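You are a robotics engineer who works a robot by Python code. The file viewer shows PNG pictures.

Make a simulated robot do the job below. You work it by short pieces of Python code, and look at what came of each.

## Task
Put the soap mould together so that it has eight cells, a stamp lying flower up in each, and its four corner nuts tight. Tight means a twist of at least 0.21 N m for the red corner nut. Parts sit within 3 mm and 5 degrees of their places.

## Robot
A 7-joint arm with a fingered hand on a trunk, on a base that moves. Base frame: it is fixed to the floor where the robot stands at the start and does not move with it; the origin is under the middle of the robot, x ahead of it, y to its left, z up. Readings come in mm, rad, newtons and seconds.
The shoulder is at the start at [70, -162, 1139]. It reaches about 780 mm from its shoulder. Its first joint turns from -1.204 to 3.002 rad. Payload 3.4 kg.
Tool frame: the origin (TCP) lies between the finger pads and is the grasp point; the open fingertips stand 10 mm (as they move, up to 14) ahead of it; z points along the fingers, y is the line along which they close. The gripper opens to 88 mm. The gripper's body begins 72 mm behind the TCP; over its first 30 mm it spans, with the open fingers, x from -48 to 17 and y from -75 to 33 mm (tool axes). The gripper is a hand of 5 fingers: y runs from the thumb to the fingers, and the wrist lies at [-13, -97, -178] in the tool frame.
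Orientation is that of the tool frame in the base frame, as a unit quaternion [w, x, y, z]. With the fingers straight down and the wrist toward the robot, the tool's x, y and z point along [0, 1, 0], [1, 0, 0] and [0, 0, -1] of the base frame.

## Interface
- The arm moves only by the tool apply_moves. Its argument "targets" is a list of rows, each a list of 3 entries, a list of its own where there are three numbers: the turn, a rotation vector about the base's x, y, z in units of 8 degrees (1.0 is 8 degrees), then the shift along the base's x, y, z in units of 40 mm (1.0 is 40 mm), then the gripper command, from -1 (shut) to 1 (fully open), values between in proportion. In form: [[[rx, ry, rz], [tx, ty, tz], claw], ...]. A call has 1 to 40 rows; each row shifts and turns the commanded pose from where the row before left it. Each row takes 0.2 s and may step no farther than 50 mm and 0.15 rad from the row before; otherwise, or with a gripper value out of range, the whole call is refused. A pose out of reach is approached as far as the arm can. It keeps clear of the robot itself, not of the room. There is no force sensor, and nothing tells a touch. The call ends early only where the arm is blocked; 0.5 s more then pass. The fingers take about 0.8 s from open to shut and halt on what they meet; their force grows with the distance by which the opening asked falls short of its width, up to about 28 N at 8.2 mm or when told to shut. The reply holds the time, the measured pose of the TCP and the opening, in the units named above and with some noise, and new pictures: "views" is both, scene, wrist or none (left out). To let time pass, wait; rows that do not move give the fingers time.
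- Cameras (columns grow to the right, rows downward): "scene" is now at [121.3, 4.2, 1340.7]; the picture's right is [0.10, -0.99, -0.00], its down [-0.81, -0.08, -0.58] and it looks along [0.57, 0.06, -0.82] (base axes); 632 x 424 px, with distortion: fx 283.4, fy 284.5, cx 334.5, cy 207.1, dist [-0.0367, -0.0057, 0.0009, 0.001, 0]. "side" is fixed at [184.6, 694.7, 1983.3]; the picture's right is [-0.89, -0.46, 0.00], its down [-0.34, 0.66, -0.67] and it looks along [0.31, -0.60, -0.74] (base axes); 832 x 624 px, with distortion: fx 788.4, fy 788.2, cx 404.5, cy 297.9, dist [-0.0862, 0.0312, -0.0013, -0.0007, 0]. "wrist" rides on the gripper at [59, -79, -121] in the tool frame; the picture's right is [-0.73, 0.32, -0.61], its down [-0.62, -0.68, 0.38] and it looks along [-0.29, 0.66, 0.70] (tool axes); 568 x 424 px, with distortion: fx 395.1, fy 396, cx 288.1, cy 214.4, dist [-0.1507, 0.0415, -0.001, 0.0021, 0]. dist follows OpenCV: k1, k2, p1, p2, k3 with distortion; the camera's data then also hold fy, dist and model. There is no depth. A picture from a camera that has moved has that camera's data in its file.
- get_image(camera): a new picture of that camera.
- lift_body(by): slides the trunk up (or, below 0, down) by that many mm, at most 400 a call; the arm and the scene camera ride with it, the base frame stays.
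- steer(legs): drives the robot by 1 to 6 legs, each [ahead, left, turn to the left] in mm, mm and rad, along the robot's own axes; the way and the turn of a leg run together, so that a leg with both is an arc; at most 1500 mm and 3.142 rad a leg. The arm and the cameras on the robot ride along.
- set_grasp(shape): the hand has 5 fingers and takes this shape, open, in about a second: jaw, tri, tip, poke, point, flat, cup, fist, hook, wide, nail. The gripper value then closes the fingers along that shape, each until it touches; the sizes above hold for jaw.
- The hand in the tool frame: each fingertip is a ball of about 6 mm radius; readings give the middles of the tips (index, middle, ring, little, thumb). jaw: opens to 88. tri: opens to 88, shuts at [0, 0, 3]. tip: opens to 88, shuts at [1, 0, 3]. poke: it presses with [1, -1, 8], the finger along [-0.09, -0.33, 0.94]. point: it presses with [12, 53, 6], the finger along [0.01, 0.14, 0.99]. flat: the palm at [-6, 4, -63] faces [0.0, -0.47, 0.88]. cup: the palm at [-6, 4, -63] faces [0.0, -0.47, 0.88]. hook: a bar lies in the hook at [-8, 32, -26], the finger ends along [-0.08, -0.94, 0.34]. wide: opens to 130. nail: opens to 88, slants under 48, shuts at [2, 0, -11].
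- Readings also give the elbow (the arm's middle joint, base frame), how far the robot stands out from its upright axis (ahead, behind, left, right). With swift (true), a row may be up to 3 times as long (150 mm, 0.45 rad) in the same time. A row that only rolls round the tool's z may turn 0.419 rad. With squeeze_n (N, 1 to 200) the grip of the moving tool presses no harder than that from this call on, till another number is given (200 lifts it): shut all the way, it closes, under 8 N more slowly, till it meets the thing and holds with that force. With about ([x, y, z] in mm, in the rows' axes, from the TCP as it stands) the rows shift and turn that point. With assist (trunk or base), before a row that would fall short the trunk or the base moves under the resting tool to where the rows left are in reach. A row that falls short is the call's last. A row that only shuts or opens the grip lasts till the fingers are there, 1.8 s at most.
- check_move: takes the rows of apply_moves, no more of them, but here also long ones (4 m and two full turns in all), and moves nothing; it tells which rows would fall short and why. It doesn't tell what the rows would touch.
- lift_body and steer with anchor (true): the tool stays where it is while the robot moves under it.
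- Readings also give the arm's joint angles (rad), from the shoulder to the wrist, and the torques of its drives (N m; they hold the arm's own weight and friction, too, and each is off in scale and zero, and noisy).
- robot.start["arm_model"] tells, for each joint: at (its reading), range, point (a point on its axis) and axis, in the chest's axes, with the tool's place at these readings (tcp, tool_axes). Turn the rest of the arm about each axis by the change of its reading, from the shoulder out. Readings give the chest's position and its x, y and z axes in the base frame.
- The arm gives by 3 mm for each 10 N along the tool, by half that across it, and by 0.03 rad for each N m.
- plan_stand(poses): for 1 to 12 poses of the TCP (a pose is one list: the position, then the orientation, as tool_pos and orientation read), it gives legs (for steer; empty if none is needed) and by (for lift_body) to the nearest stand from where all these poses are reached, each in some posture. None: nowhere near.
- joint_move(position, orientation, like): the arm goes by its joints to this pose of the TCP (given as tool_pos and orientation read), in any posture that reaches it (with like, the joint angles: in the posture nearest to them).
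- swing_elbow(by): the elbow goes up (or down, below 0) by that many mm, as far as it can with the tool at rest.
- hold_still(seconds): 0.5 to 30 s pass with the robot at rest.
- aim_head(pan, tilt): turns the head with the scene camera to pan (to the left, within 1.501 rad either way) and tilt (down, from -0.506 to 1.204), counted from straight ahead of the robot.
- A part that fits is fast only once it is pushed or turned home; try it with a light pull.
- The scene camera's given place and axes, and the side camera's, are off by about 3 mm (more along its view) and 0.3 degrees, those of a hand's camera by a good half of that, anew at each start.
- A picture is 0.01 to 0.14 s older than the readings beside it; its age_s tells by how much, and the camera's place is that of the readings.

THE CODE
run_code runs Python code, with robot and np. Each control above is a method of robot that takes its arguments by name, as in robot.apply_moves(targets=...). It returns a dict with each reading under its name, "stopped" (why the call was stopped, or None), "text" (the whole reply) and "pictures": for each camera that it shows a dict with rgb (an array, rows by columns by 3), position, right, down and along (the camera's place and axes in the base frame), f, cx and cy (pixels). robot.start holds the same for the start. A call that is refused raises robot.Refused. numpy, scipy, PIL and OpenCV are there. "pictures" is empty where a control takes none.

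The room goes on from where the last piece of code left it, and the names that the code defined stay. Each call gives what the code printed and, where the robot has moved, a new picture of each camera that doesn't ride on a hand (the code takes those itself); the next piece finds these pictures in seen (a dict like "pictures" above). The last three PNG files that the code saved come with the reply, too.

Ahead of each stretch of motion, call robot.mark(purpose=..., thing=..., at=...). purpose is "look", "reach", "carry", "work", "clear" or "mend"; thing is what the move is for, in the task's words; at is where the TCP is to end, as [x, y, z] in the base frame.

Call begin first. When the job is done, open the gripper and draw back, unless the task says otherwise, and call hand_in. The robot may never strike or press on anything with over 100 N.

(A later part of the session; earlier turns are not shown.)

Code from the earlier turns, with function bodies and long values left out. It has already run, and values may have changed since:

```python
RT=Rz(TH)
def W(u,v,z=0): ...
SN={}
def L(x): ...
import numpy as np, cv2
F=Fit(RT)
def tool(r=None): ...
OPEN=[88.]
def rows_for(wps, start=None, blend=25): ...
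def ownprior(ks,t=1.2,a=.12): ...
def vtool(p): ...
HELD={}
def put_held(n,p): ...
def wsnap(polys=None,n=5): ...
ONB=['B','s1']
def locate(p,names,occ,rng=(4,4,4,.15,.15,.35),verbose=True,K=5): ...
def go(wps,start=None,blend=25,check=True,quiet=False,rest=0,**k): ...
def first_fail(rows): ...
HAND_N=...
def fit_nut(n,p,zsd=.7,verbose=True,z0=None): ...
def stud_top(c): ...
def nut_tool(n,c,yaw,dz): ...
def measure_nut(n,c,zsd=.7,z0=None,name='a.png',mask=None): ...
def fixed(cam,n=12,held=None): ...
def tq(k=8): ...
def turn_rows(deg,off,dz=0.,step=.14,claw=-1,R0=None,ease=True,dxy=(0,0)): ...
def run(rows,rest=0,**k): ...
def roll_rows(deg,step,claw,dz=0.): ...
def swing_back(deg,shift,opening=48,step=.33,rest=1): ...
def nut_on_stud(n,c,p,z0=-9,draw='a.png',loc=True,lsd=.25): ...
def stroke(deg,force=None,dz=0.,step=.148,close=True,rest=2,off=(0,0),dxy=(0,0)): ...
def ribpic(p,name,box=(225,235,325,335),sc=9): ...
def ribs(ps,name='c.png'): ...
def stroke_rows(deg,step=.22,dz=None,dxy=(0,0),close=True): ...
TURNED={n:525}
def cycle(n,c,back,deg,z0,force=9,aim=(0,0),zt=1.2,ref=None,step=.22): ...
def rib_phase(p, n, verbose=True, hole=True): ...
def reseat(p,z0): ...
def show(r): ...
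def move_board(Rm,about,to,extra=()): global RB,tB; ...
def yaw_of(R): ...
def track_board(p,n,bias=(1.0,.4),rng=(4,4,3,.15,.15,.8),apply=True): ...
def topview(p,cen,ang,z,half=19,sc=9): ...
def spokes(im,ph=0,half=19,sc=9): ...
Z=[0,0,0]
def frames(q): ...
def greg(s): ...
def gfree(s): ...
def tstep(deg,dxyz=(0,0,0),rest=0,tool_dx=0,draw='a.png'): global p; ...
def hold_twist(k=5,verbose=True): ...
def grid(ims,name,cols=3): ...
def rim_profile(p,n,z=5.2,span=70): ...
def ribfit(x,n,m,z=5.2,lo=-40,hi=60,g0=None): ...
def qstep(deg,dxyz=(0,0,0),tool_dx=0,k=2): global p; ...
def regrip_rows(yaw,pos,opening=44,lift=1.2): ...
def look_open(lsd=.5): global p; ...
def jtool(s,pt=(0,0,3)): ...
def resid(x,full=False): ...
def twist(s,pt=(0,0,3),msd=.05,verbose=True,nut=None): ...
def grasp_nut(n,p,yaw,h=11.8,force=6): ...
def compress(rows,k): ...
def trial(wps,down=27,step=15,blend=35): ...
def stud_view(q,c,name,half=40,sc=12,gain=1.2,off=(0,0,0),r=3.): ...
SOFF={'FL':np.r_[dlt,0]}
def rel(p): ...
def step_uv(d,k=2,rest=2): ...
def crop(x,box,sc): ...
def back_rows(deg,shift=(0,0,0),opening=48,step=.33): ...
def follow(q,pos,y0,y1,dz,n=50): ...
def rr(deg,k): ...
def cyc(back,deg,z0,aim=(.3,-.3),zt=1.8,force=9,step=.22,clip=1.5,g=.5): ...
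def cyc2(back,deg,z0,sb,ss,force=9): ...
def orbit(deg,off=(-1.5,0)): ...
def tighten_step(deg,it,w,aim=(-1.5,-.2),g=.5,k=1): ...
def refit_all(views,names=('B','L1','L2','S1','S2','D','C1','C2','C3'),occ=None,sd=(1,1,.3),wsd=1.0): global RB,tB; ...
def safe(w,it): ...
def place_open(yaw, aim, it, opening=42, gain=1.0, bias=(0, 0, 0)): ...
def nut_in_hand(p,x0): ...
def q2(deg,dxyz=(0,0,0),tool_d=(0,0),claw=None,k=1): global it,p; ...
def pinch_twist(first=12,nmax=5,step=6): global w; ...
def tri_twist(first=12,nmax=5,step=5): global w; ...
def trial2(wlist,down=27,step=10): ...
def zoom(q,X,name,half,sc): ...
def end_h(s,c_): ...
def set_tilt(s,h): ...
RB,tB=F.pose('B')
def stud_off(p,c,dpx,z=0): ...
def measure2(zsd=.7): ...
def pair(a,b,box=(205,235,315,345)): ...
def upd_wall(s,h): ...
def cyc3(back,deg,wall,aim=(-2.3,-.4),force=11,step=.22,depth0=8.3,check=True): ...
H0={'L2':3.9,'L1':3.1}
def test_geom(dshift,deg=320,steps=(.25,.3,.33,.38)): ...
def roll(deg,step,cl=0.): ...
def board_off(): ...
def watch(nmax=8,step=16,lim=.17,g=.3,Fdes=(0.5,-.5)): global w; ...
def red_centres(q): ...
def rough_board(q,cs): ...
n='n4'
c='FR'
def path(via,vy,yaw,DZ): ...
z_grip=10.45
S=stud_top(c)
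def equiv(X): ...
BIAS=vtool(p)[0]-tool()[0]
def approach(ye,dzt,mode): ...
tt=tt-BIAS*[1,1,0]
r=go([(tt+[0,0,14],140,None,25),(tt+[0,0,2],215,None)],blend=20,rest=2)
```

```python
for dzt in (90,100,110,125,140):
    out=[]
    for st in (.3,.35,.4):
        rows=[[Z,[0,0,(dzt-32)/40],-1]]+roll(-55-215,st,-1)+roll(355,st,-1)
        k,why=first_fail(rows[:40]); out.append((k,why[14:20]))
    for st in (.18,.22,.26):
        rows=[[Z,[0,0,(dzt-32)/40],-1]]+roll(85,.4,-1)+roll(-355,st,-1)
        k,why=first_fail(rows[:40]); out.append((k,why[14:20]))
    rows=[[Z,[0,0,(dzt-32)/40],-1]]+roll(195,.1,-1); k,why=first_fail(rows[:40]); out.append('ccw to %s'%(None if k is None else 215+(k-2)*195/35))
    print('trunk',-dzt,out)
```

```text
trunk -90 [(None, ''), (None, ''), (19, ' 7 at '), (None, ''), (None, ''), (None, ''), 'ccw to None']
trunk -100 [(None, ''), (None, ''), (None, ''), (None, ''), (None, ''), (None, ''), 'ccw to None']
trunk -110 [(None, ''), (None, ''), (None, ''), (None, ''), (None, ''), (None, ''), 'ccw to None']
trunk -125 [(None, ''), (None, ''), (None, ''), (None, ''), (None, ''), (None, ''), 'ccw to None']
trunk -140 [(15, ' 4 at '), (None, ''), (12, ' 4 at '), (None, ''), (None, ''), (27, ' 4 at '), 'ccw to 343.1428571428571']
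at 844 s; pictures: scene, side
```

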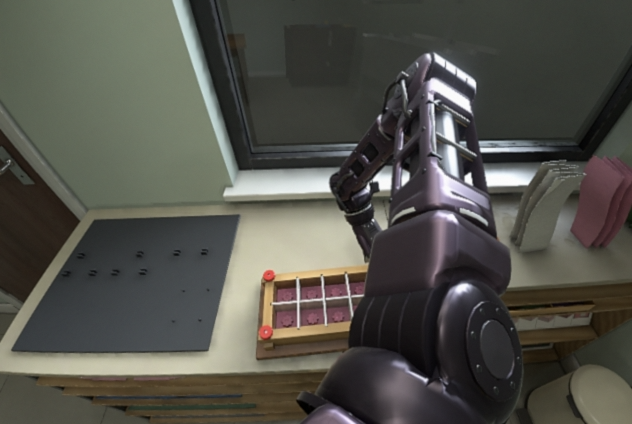

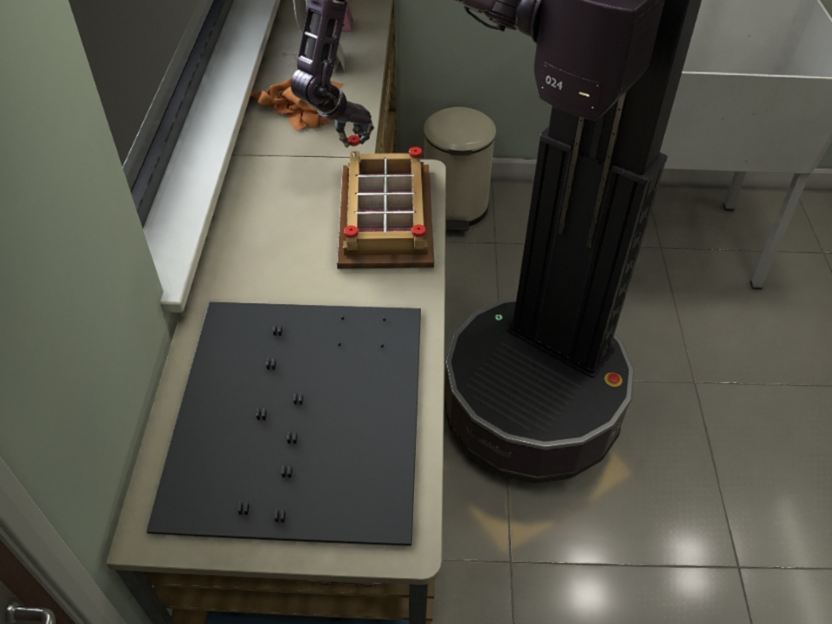

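```python
robot.mark(purpose='carry',thing='corner nut',at=L(W(*(S+[0,0,z_grip-8.3]))))
r=robot.lift_body(by=-108,anchor=True); show(r); print(r['finger_gap'],r['stopped'])
for hi in (360,390,410,430,450):
    out=[]
    for st in (.3,.4):
        rows=roll(hi-215,st,-1)+[[Z,[0,0,-30/40],-1]]; m=40-len(rows); s_=min((715-(hi-215))/m,20)
        k,why=first_fail(rows+[[[0,0,-s_/8],Z,-1]]*m); out.append(('>',round(hi-m*s_)) if k is None else (k,len(rows),round(hi-(k-1-len(rows))*s_),why[14:22]))
    print(hi,out)
```

```text
t 846.1 stop None tcp(uv) [ 626.52 -863.62  932.5 ] rpy [  -0.39    0.13 -145.26] gap 19.5 base [ 135.17 -780.99] 54.71 chest z 1187.6
   q [-0.401, 2.145, -0.522, 1.84, -0.843, 1.218, 0.162] tq [4.66, 6.59, 2.04, -1.89, -0.04, 0.38, 0.06] elbow [ 578.15 -903.69 1321.5 ]
19.5 None
360 [(8, 10, 417, '4 at its'), (6, 8, 413, '4 at its')]
390 [(8, 12, 486, '4 at its'), (6, 9, 460, '4 at its')]
410 [(8, 13, 526, '4 at its'), (6, 10, 497, '4 at its')]
430 [(8, 14, 565, '4 at its'), (6, 11, 533, '4 at its')]
450 [(8, 15, 604, '4 at its'), (6, 12, 570, '4 at its')]
at 846 s; pictures: scene, side
```

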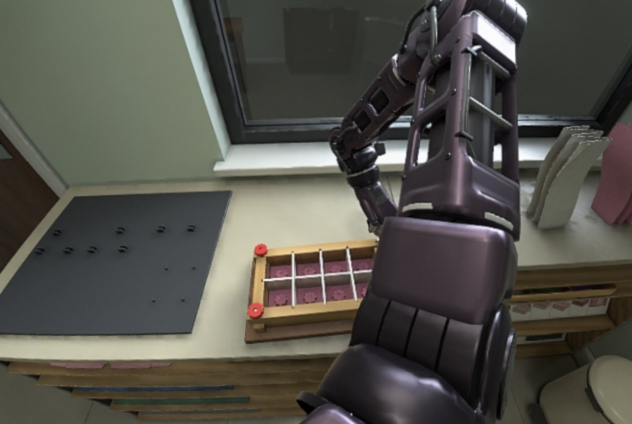

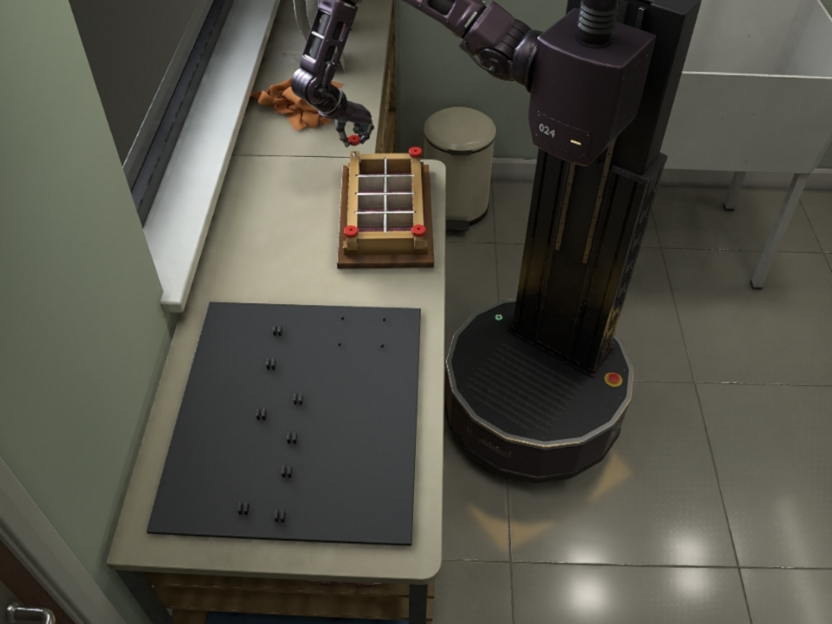

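```python
YI=318
p=wsnap(HAND_N); fit_nut(n,p,z0=z_grip); locate(p,ONB,ONB+[n]); put_held(n,p); print('vtool',vtool(p)[0],'reading',tool()[0]); F.draw(p,ONB+[n],'b.png',occ=ONB+[n],gain=1.15)
tt,RR=nut_tool(n,c,YI,17); bias=vtool(p)[0]-tool()[0]; tt=tt-bias*[.6,.6,.3]
rows=rows_for([(tt,YI,None)],None,20)[0]
print(first_fail(rows+[[Z,[0,0,-26/40],-1]]+roll(-370,.3,-1)))
OPEN[0]=0
r=go([(tt,YI,None)],rest=2); print('out of reach' in r['text'])
p=measure_nut(n,c,z0=z_grip); stud_view(p,c,'c.png',r=2.05,half=25,sc=20)
```

```text
nut [36, 36, 36, 36, 35] n=52 med 0.18 bottom in tool [-0.19 -1.32 10.49] axis tilt [-1.46  2.38] sd [0.6  0.22 0.61 0.77 0.49]
locate [145, 145, 145, 145, 113] n=355 med 0.42 inl 0.63 [ 2.99 -1.07 -0.61  0.05  0.22  0.18] sd [0.2  0.25 0.22]
vtool [ 628.81 -865.61  933.29] reading [ 626.52 -863.62  932.5 ]
(None, '')
t 849.5 stop None tcp(uv) [ 626.5  -864.83  925.6 ] rpy [  0.39   0.14 -41.52] gap 19.5 base [ 135.17 -780.99] 54.71 chest z 1185.9
   q [-0.403, 2.306, -0.705, 2.471, -2.386, 0.976, -0.087] tq [3.89, 5.4, 1.0, 0.0, 0.03, 0.42, 0.05] elbow [ 567.24 -881.24 1355.  ]
False
nut [31, 31, 31, 28, 28] n=47 med 0.23 bottom in tool [-0.28 -1.12 10.66] axis tilt [-1.32  2.18] sd [0.27 0.59 0.6  0.86 0.58]
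locate [146, 146, 146, 141, 103] n=342 med 0.22 inl 0.72 [ 0.88  1.55  2.58 -0.04 -0.11  0.11] sd [0.2  0.24 0.24]
   nut bottom off stud tip (board axes) [-0.87  1.06 17.42] tilt [ 0.36 -2.85]
at 850 s; pictures: scene, side, b.png, a.png, c.png
```

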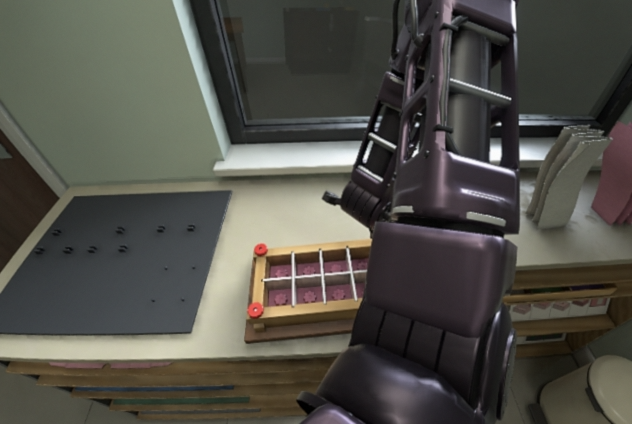

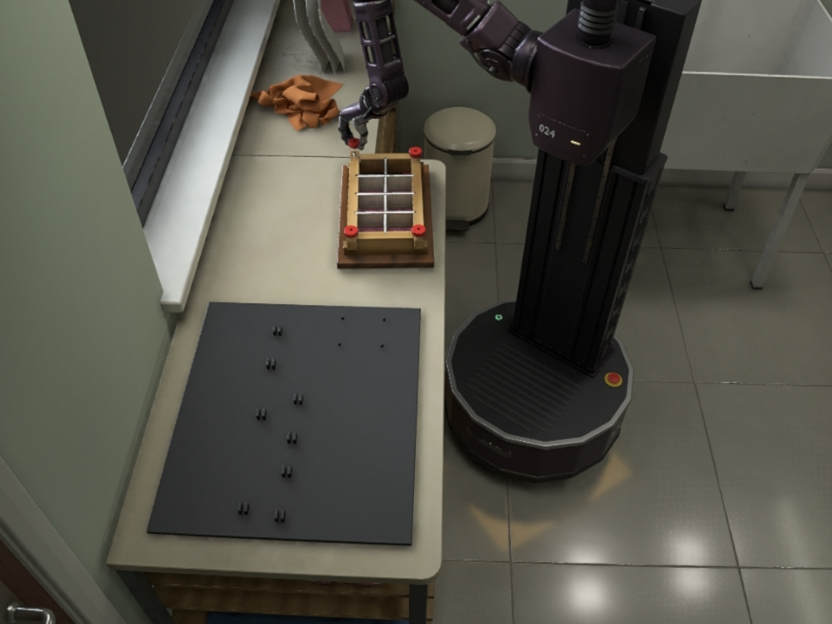

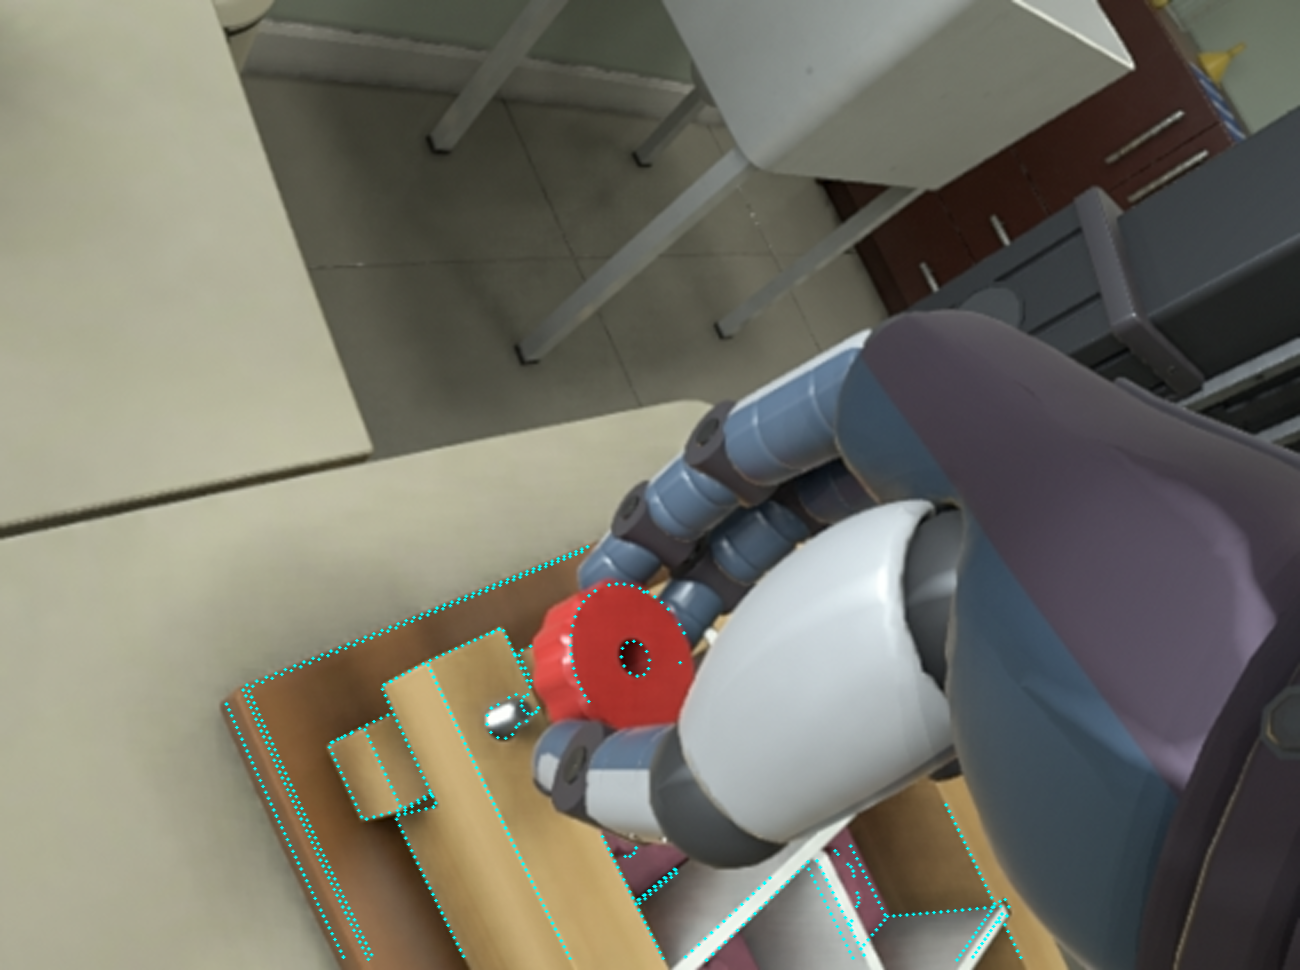

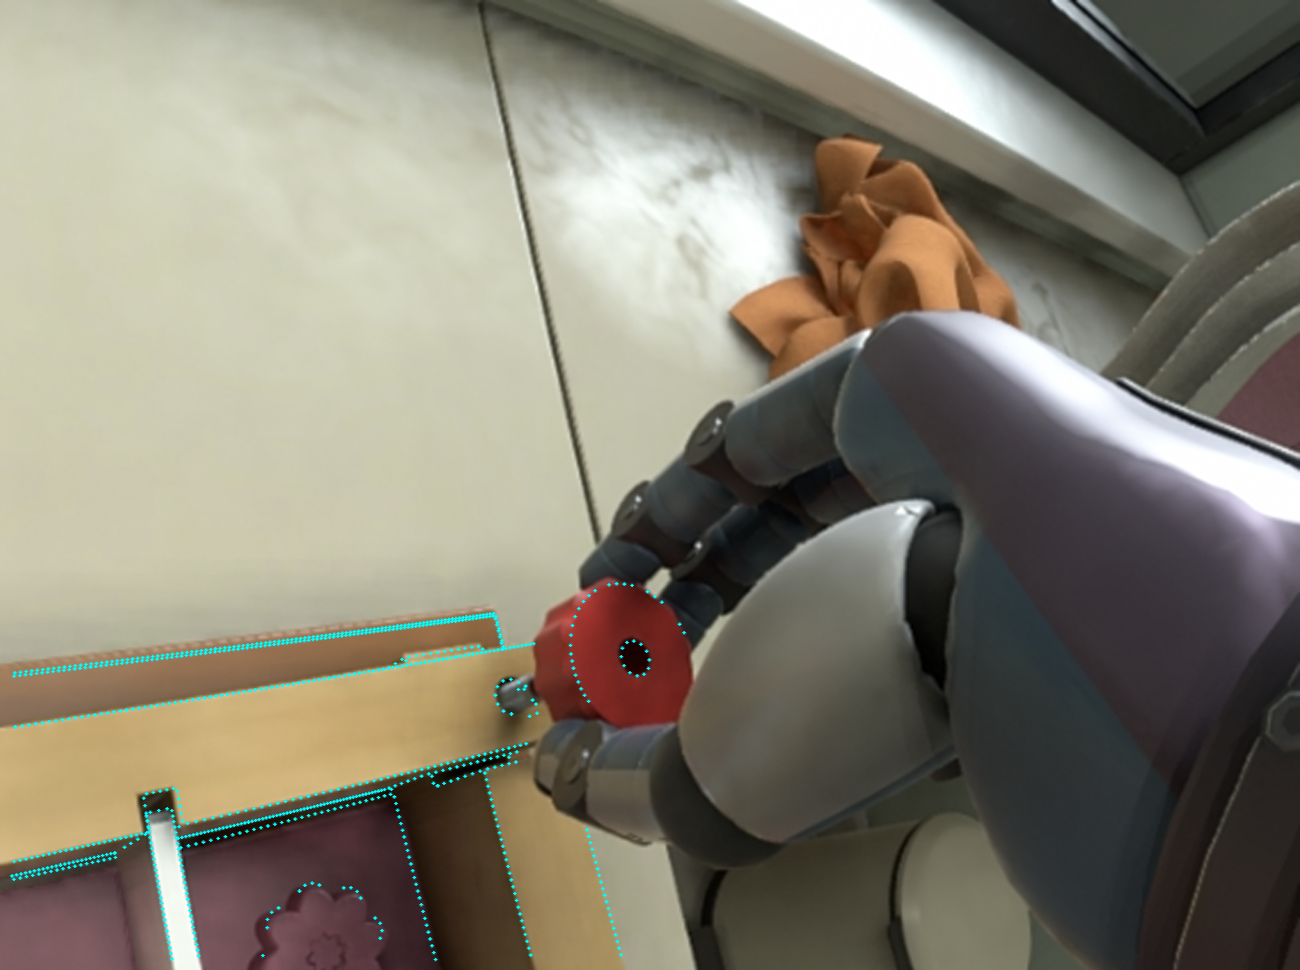

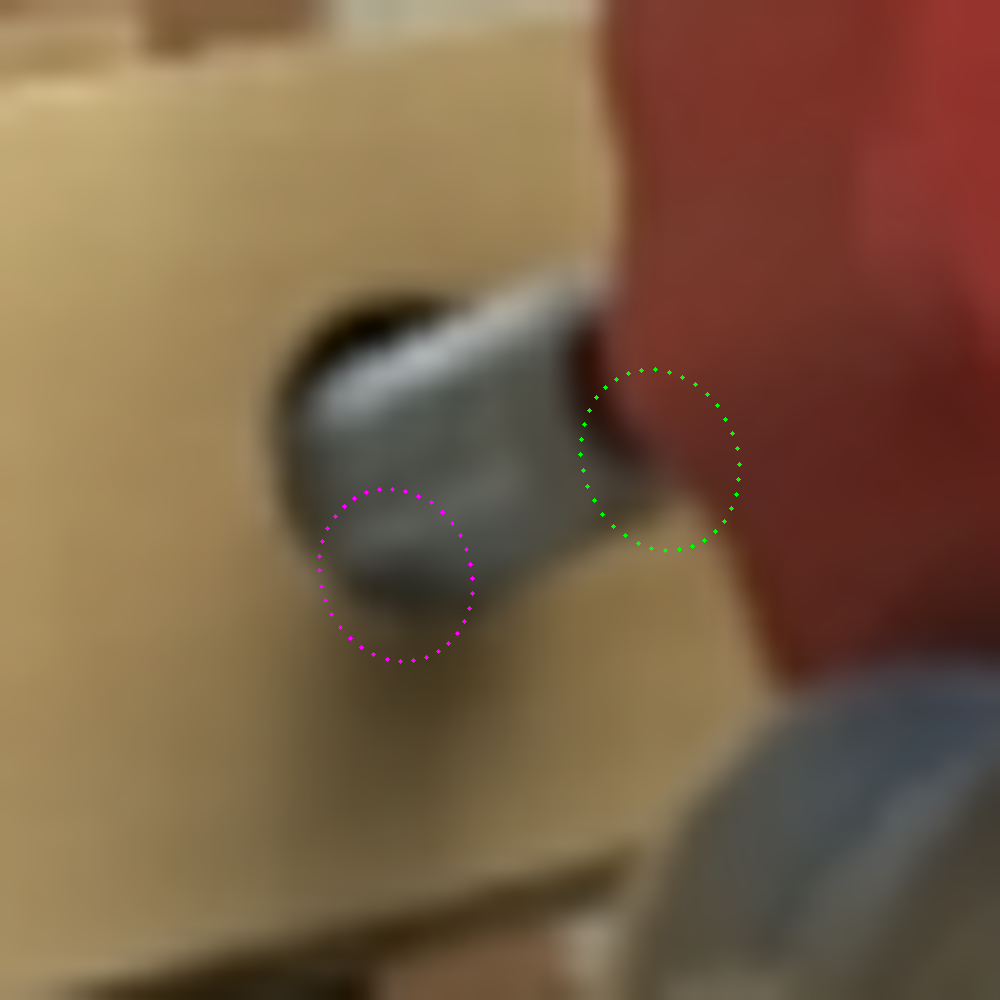

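```python
ws=[k for k in SN if k[0]=='w'][-3:]; V=[SN[k] for k in ws]; print(ws,[yaw_of(vtool(v)[1]) for v in V])
qs=fixed('side'); 
Gsave=dict(F.G)
STS=[s for s in ONB if s[0]=='s']
def refit_full(views,names,sd=(2,2,.6),wsd=2.,occ=None,extra={}):
    global RB,tB
    G1=dict(F.G); free=[];pr={}
    for s in names:
        for k,d in zip(('.u','.v','.a'),sd):
            if s[0]=='n' and k=='.a': continue
            free.append(s+k); pr[s+k]=(F.G[s+k],d if s[0]!='s' or k!='.a' else 1.5)
    for v in views: free+=v['ks']; pr.update(ownprior(v['ks'],wsd,.1) if v['cam']=='wrist' else ownprior(v['ks'],1.5,.02))
    for k,s_ in extra.items(): free.append(k); pr[k]=(F.G[k],s_)
    F.solve([(v,list(ONB),occ or list(ONB)) for v in views],free,rads=(5,4,3,2,1.3),prior=pr,verbose=True,step=3)
    print({s:[round(float(F.G[s+k]-G1[s+k]),2) for k in('.u','.v','.a')] for s in names},{k:round(float(F.G[k]),2) for k in extra}); RB,tB=F.pose('B')
print(V[0].get('mask') is not None)
old=stud_top(c).copy()
refit_full(V+[qs],list(ONB),extra={'L1.z':.5,'L1.ry':.3})
print(stud_top(c)-old, 'L1 end',end_h('L1','FR'),end_h('L1','FL'))
put_held(n,p); stud_view(p,c,'c.png',r=2.05,half=25,sc=20); F.draw(V[0],ONB,'a.png',occ=ONB,gain=1.15); F.draw(p,ONB+[n],'b.png',occ=ONB+[n],gain=1.15)
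```

```text
['w356', 'w357', 'w358'] [np.float64(93.9126168070124), np.float64(-145.17220407795193), np.float64(-41.400316400927785)]
   side 980 med|r| 0.20 inl 0.88
[ 0.07 -1.12 -0.97  0.   -0.   -0.  ]
True
   wrist 2062 med|r| 0.15 inl 0.87
   wrist 575 med|r| 0.19 inl 0.81
   wrist 759 med|r| 0.25 inl 0.70
   side 654 med|r| 0.25 inl 0.87
{'B': [1.56, 0.17, 0.01], 's1': [-1.15, -0.82, -0.85], 's8': [-2.01, -0.38, -0.05], 's6': [-1.38, 0.14, 0.52], 's7': [-1.34, -0.06, 0.36], 's2': [0.11, -2.06, 0.19], 's3': [0.23, 0.1, 0.36], 's4': [0.22, 0.67, 0.72], 'S2': [0.62, -0.08, 0.15], 's5': [-1.06, 0.71, 0.65], 'S1': [0.13, 0.16, 0.07], 'L1': [0.14, -0.06, -0.19], 'L2': [0.98, -0.16, -0.03], 'D': [0.77, 1.51, -0.7], 'C3': [-0.4, -0.11, -0.38], 'C2': [-1.77, 1.49, -0.1], 'C1': [-2.02, -0.31, 0.49], 'n2': [0.17, 0.68, 0.0], 'n3': [0.52, -0.0, 0.0], 'n1': [2.9, 0.76, 0.0]} {'L1.z': 1.42, 'L1.ry': 1.03}
[1.57 0.18 0.  ] L1 end 3.759266369581951 -0.8628387209009816
at 850 s; pictures: c.png, a.png, b.png
```

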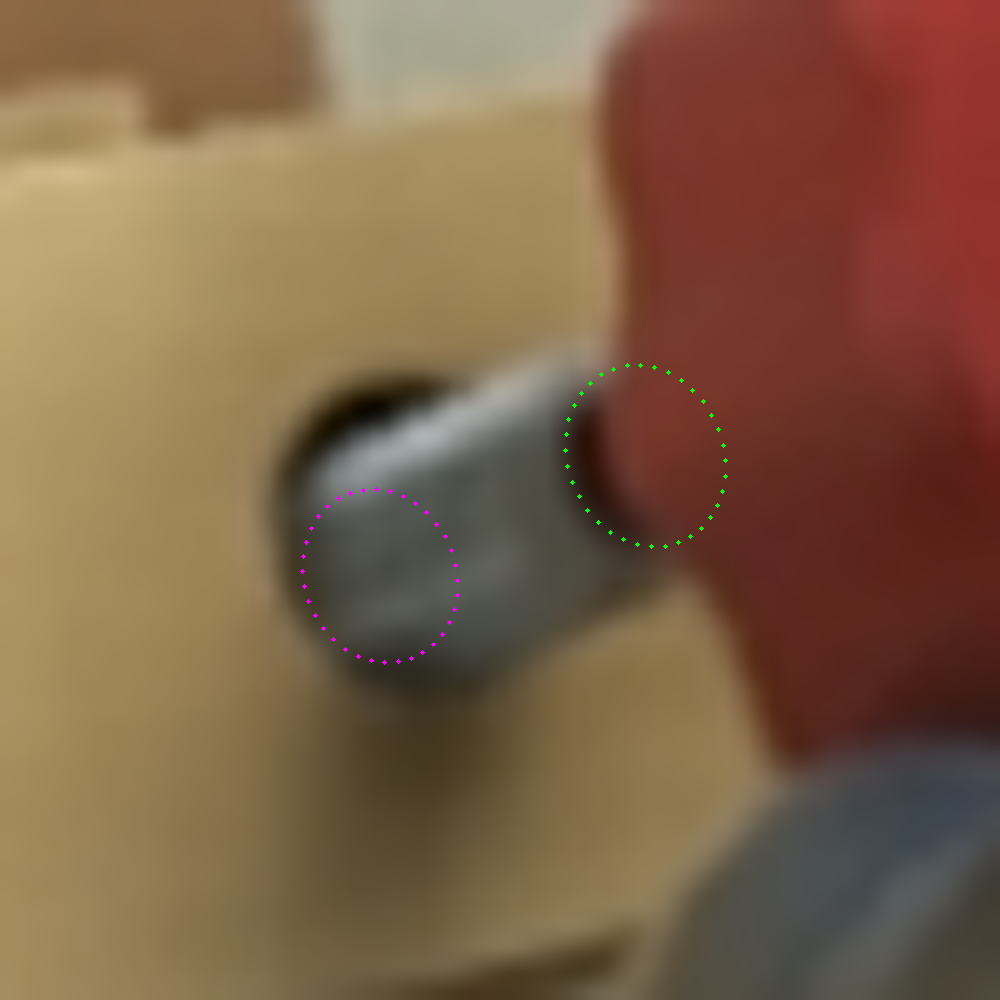

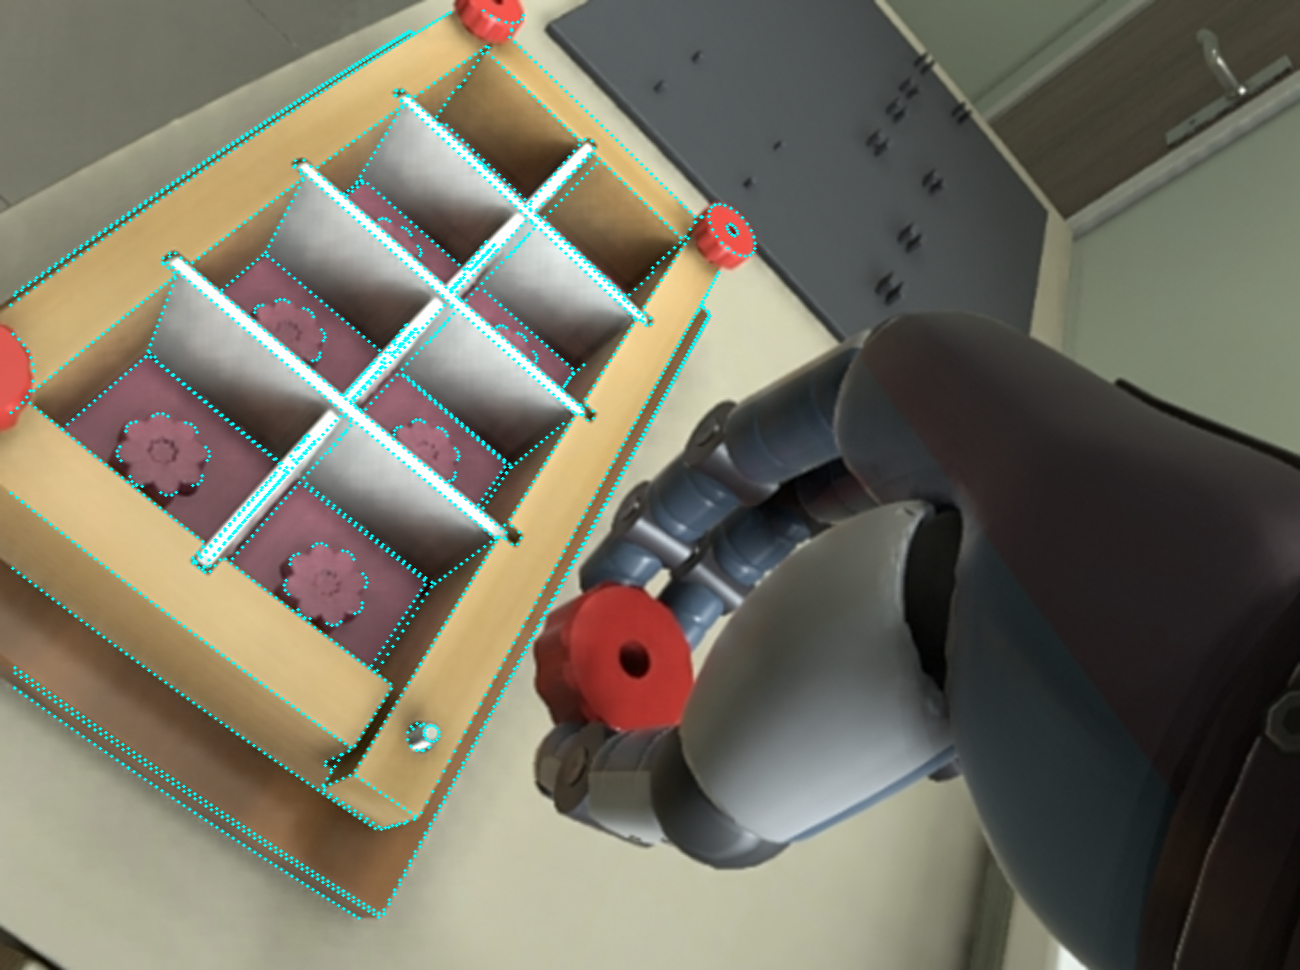

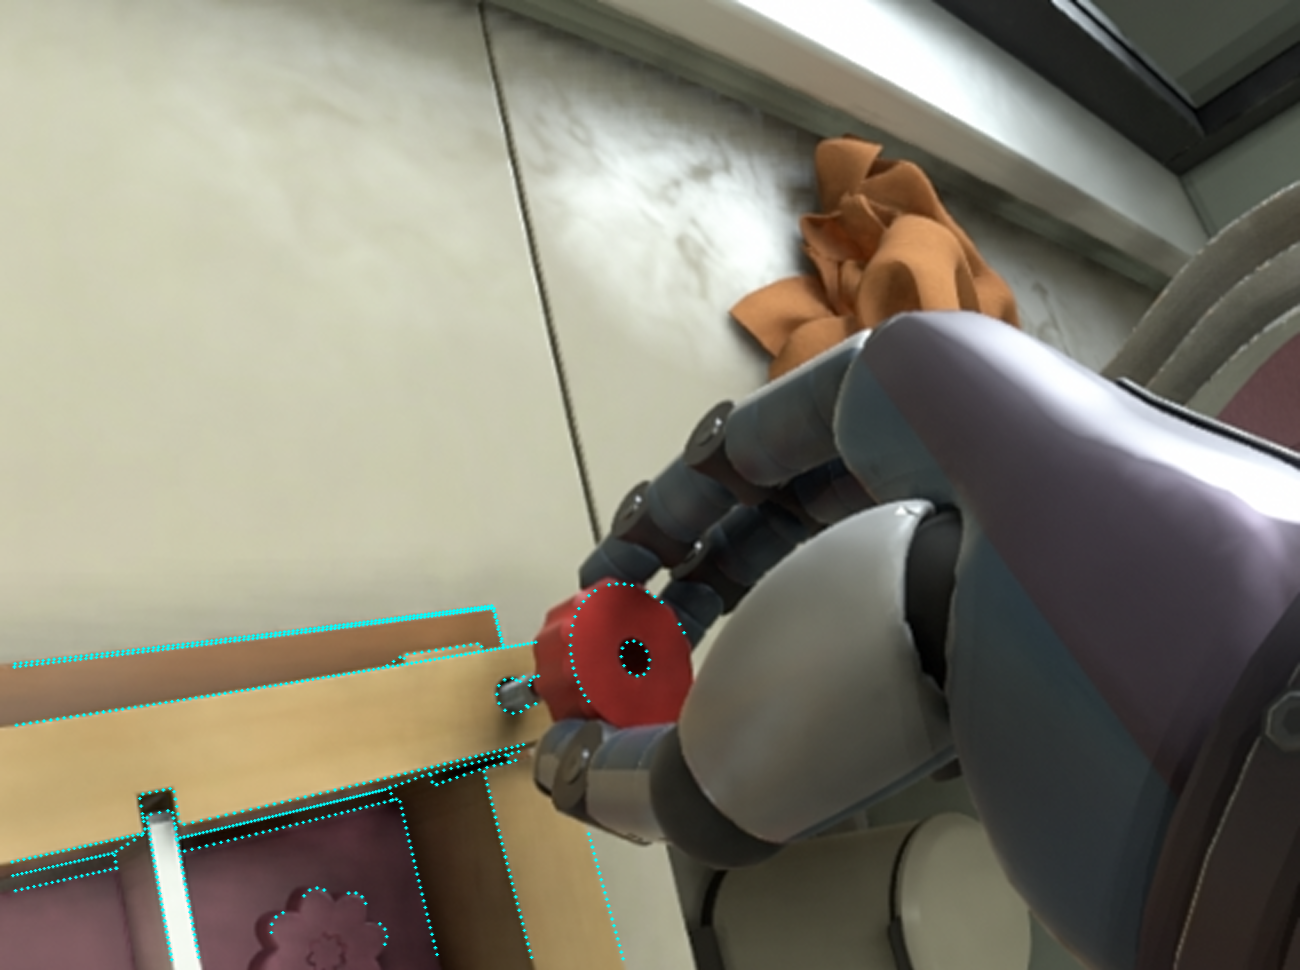

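```python
SOFF[c]=stud_off(p,c,np.array([-.1,.1])); H0['L1']=3.5
fit_nut(n,p,z0=z_grip); put_held(n,p); e=rel(p); pH=p; print('vtool',vtool(p)[0],'reading',tool()[0])
robot.mark(purpose='carry',thing='corner nut',at=L(W(*(stud_top(c)+[0,0,z_grip-8.3]))))
d=np.array([-e[0],-e[1],4.5-e[2]])
r=run([[Z,(RT@(d*[.6,.6,.4])/40).tolist(),-1],[Z,(RT@(d*[.4,.4,.4])/40).tolist(),-1],[Z,(RT@(d*[0,0,.2])/40).tolist(),-1]],rest=2)
p=measure2(); e=rel(p); twist(r)
```

```text
nut [31, 31, 29, 28, 28] n=47 med 0.24 bottom in tool [-0.3  -1.08 10.69] axis tilt [-1.29  2.12] sd [0.27 0.59 0.6  0.86 0.58]
   nut off the stud (u,v,z) [-2.46 -0.34 15.81]
vtool [ 627.09 -864.63  925.52] reading [ 626.5  -864.83  925.6 ]
t 850.6 stop None tcp(uv) [ 628.91 -864.41  915.2 ] rpy [  0.3    0.21 -41.52] gap 19.5 base [ 135.17 -780.99] 54.71 chest z 1185.9
   q [-0.435, 2.265, -0.679, 2.447, -2.395, 1.0, -0.086] tq [4.49, 5.5, 0.88, 0.07, -0.1, 0.39, 0.04] elbow [ 571.68 -883.1  1344.3 ]
   tips [[7.4, 14.4, 4.1], [-7.9, 14.1, 4.0]] [0.2, -19.3, 1.8] roll room [5.76, -0.349]
nut [31, 31, 31, 29, 29] n=48 med 0.22 bottom in tool [-0.31 -1.16 10.68] axis tilt [-1.25  2.26] sd [0.26 0.59 0.61 0.83 0.56]
locate [215, 215, 215, 215, 215, 95, 73] med 0.29 [-0.04 -0.67  0.67 -0.09 -0.01 -0.04] vtool [ 629.8  -863.76  914.96]
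   nut bottom off stud tip (board axes) [0.13 0.96 5.25] tilt [ 0.49 -2.76]
   nut off the stud (u,v,z) [0.19 0.57 5.25]
   t 850.6 F [ 0.2  0.2 -0.1] M [0. 0.] TWIST -0.01 +- 0.04 res [ 0.9 -0.5 -0.4  0.1 -0.1 -0.  -0. ] gap 19.5
at 851 s; pictures: scene, side, a.png
```

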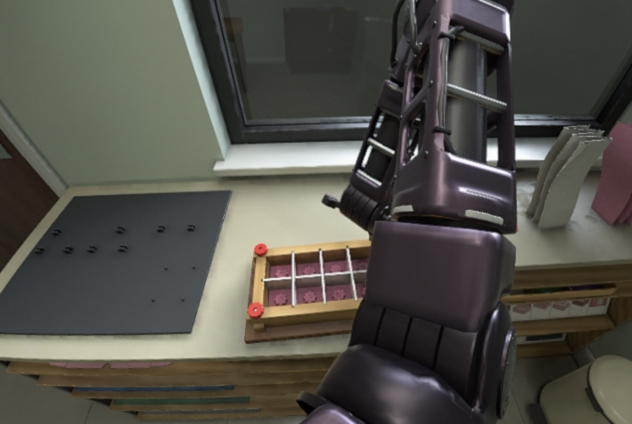

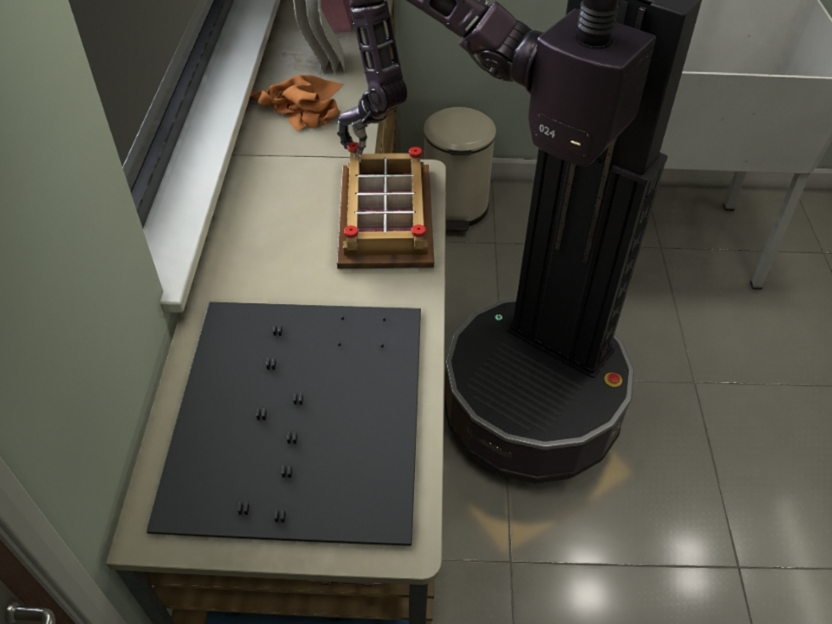

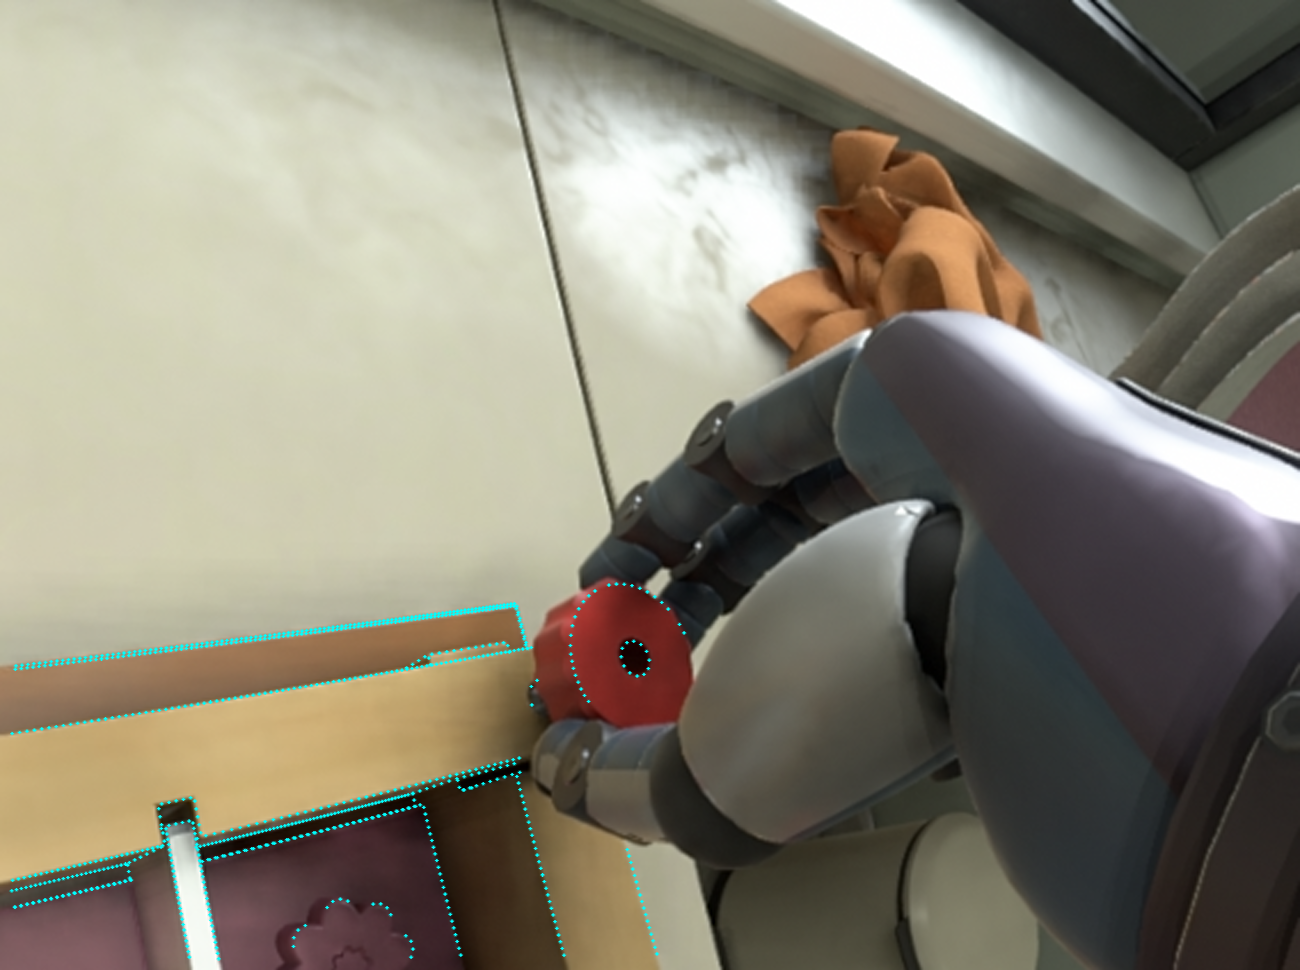

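```python
d=np.array([-.15,-.7,-7.6])
r=run([[Z,(RT@(d*[1,1,.4])/40).tolist(),-1],[Z,(RT@(d*[0,0,.35])/40).tolist(),-1],[Z,(RT@(d*[0,0,.25])/40).tolist(),-1]],rest=2)
w=twist(r); p=measure2(); e=rel(p)
if w[2]<2 and abs(HELD[n][1][2]-10.68)<.8 and e[2]<-1.2:
    dz=-8.6-e[2]; r=run([[Z,[0,0,dz/3/40],-1]]*3,rest=2); w=twist(r); p=measure2(); e=rel(p)
```

```text
t 851.7 stop None tcp(uv) [ 629.49 -864.57  907.6 ] rpy [  0.3    0.21 -41.52] gap 19.5 base [ 135.17 -780.99] 54.71 chest z 1185.9
   q [-0.454, 2.238, -0.665, 2.436, -2.407, 1.018, -0.082] tq [4.39, 5.59, 0.66, -0.29, -0.17, 0.44, 0.03] elbow [ 575.65 -884.74 1335.4 ]
   tips [[7.4, 14.4, 4.1], [-7.9, 14.6, 2.8]] [-0.9, -18.9, 2.1] roll room [5.76, -0.349]
   t 851.7 F [0.4 1.4 1.1] M [0.01 0.01] TWIST -0.03 +- 0.04 res [ 1.1 -0.  -0.8  0.1 -0.3 -0.3  0.1] gap 19.5
nut [29, 29, 29, 29, 29] n=47 med 0.28 bottom in tool [-0.56 -1.26 10.66] axis tilt [-0.79  2.45] sd [0.26 0.59 0.6  0.88 0.61]
locate [210, 210, 210, 210, 210, 210, 95] med 0.31 [ 0.7   0.61  1.16 -0.16 -0.04 -0.03] vtool [ 629.61 -863.98  908.11]
   nut bottom off stud tip (board axes) [-0.32  0.64 -1.58] tilt [ 0.98 -2.64]
   nut off the stud (u,v,z) [-0.18  0.24 -1.58]
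t 852.8 stop None tcp(uv) [ 628.88 -865.17  901.1 ] rpy [  0.32   0.05 -41.77] gap 20.7 base [ 135.13 -781.08] 54.71 chest z 1186.8
   q [-0.489, 2.218, -0.648, 2.426, -2.424, 1.031, -0.063] tq [3.76, 4.74, 1.0, 0.39, -0.03, -0.08, -0.01] elbow [ 578.04 -881.99 1326.9 ]
   tips [[7.9, 15.2, 3.0], [-7.7, 13.5, 3.0]] [1.0, -18.4, 1.6] roll room [5.76, -0.349]
   t 852.8 F [ 0.7 -0.1  5.3] M [ 0.01 -0.02] TWIST -0.00 +- 0.04 res [ 0.5  0.6  0.2 -0.8  0.7 -0.5 -0.4] gap 20.7
nut [28, 28, 28, 28, 27] n=45 med 0.18 bottom in tool [-0.37 -1.17 10.44] axis tilt [0.52 1.02] sd [0.29 0.61 0.6  1.   0.66]
locate [180, 180, 180, 180, 180, 180, 85] med 0.21 [ 0.32  1.16  0.33 -0.09 -0.03 -0.01] vtool [ 628.83 -864.41  901.79]
   nut bottom off stud tip (board axes) [-0.88  0.3  -7.68] tilt [ 0.61 -0.51]
   nut off the stud (u,v,z) [-0.77  0.13 -7.68]
at 853 s; pictures: scene, side, a.png
```

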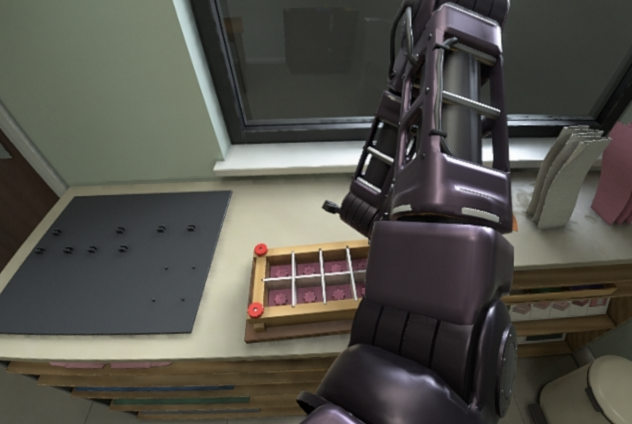

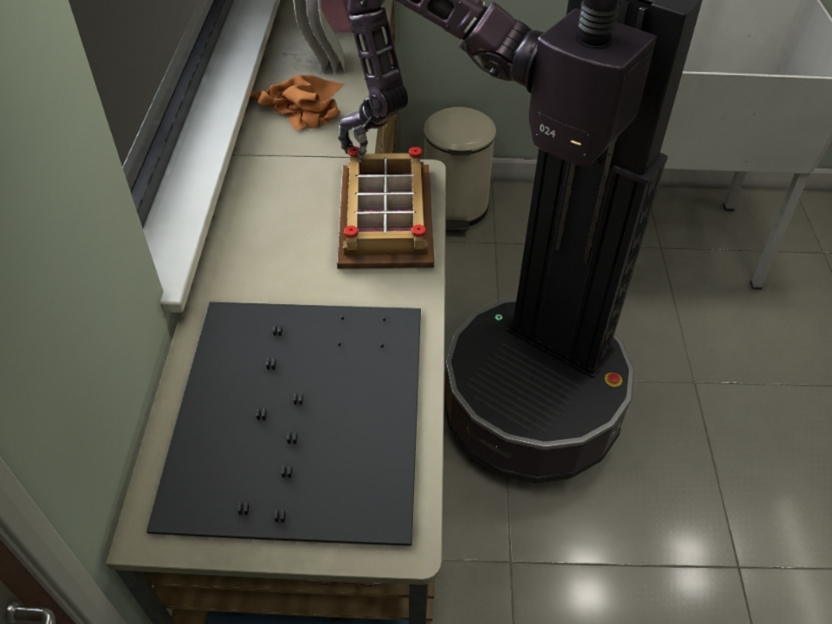

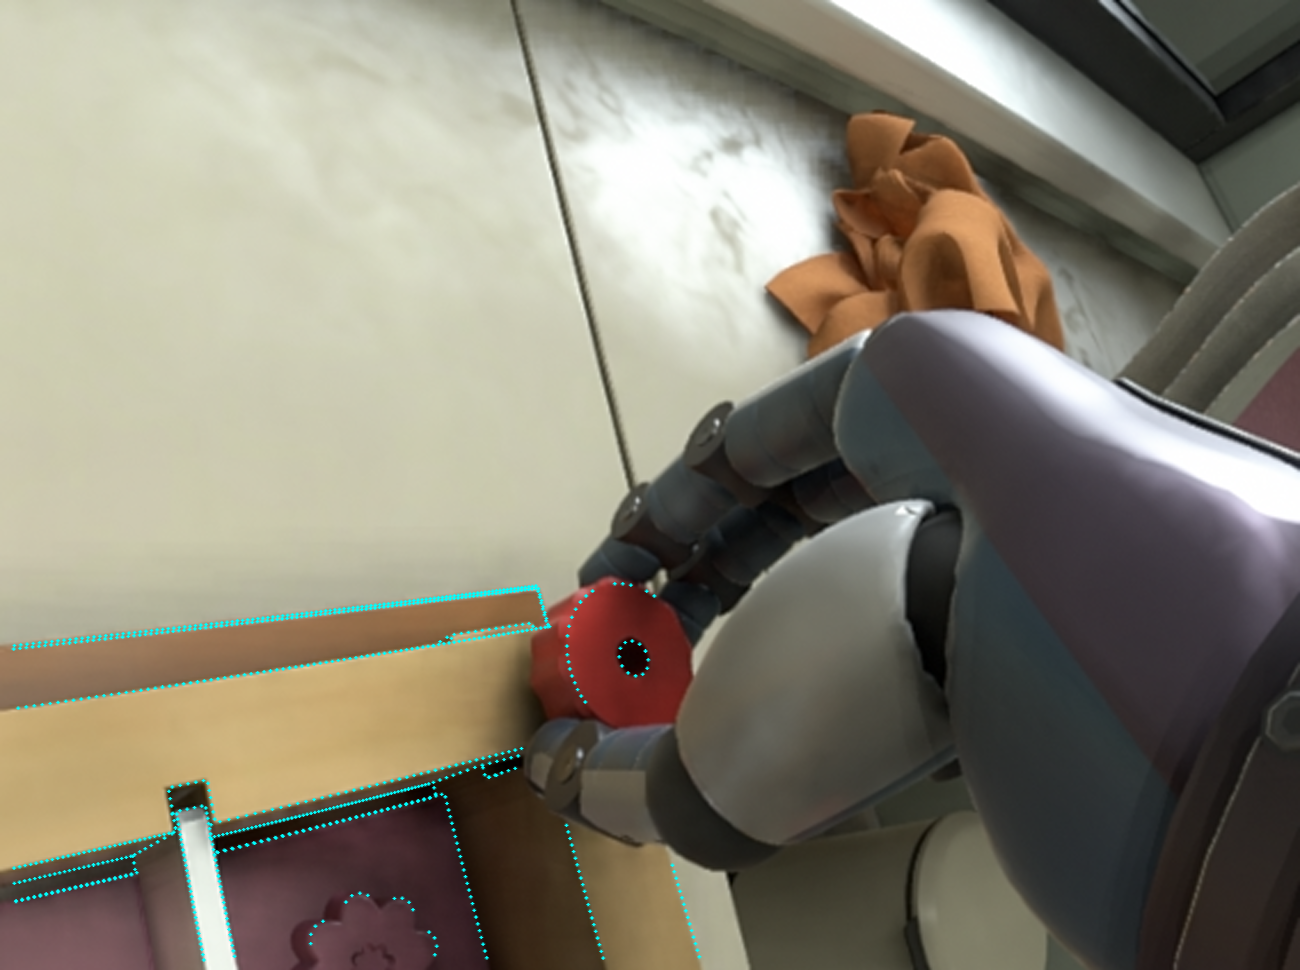

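```python
robot.mark(purpose='work',thing='corner nut',at=L(W(*(tool()[0]+[0,0,-1]))))
TURNED[n]=0
r=stroke(180,10,dz=0.1,close=False,off=(-.4,-1.1),rest=1); TURNED[n]+=180; w=twist(r); print('out of reach' in r['text'])
p=wsnap(HAND_N); d1,it=nut_on_stud(n,c,p,z0=-8.5,lsd=.5)
print([first_fail(turn_rows(-d_,(-.4,-1.),dz=-.5,step=.148)) for d_ in (170,185,195,205)])
```

```text
t 857.7 stop None tcp(uv) [ 627.28 -863.87  901.3 ] rpy [  0.     0.   138.48] gap 19.1 base [ 135.17 -780.99] 54.71 chest z 1187.2
   q [-0.131, 2.023, -0.986, 1.705, -0.129, 0.953, 0.602] tq [1.8, 8.22, 0.18, -0.81, -0.44, 0.51, 0.14] elbow [ 563.23 -962.18 1295.6 ]
   tips [[7.9, 15.2, 3.0], [-8.5, 13.8, 2.3]] [1.0, -18.2, 2.0] roll room [2.618, -3.491]
   t 857.7 F [ 3.9 -0.3  1.2] M [ 0.   -0.02] TWIST 0.02 +- 0.04 res [ 0.7  1.  -0.8  0.7  0.3 -0.4 -0.3] gap 19.1
False
locate [330, 329, 328, 328, 143] n=883 med 0.27 inl 0.84 [ 0.81 -1.21 -0.3   0.04 -0.03  0.7 ] sd [0.18 0.1  0.12]
   nut [37, 37, 37, 37, 37] n=61 med 0.23 off tip [-0.38  0.38 -8.3 ] sd [0.14 0.36 0.47] in tool [-1.21 -0.19 10.26] vtool [ 627.36 -864.54  900.99]
[(None, ''), (None, ''), (None, ''), (None, '')]
at 858 s; pictures: scene, side, a.png
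```

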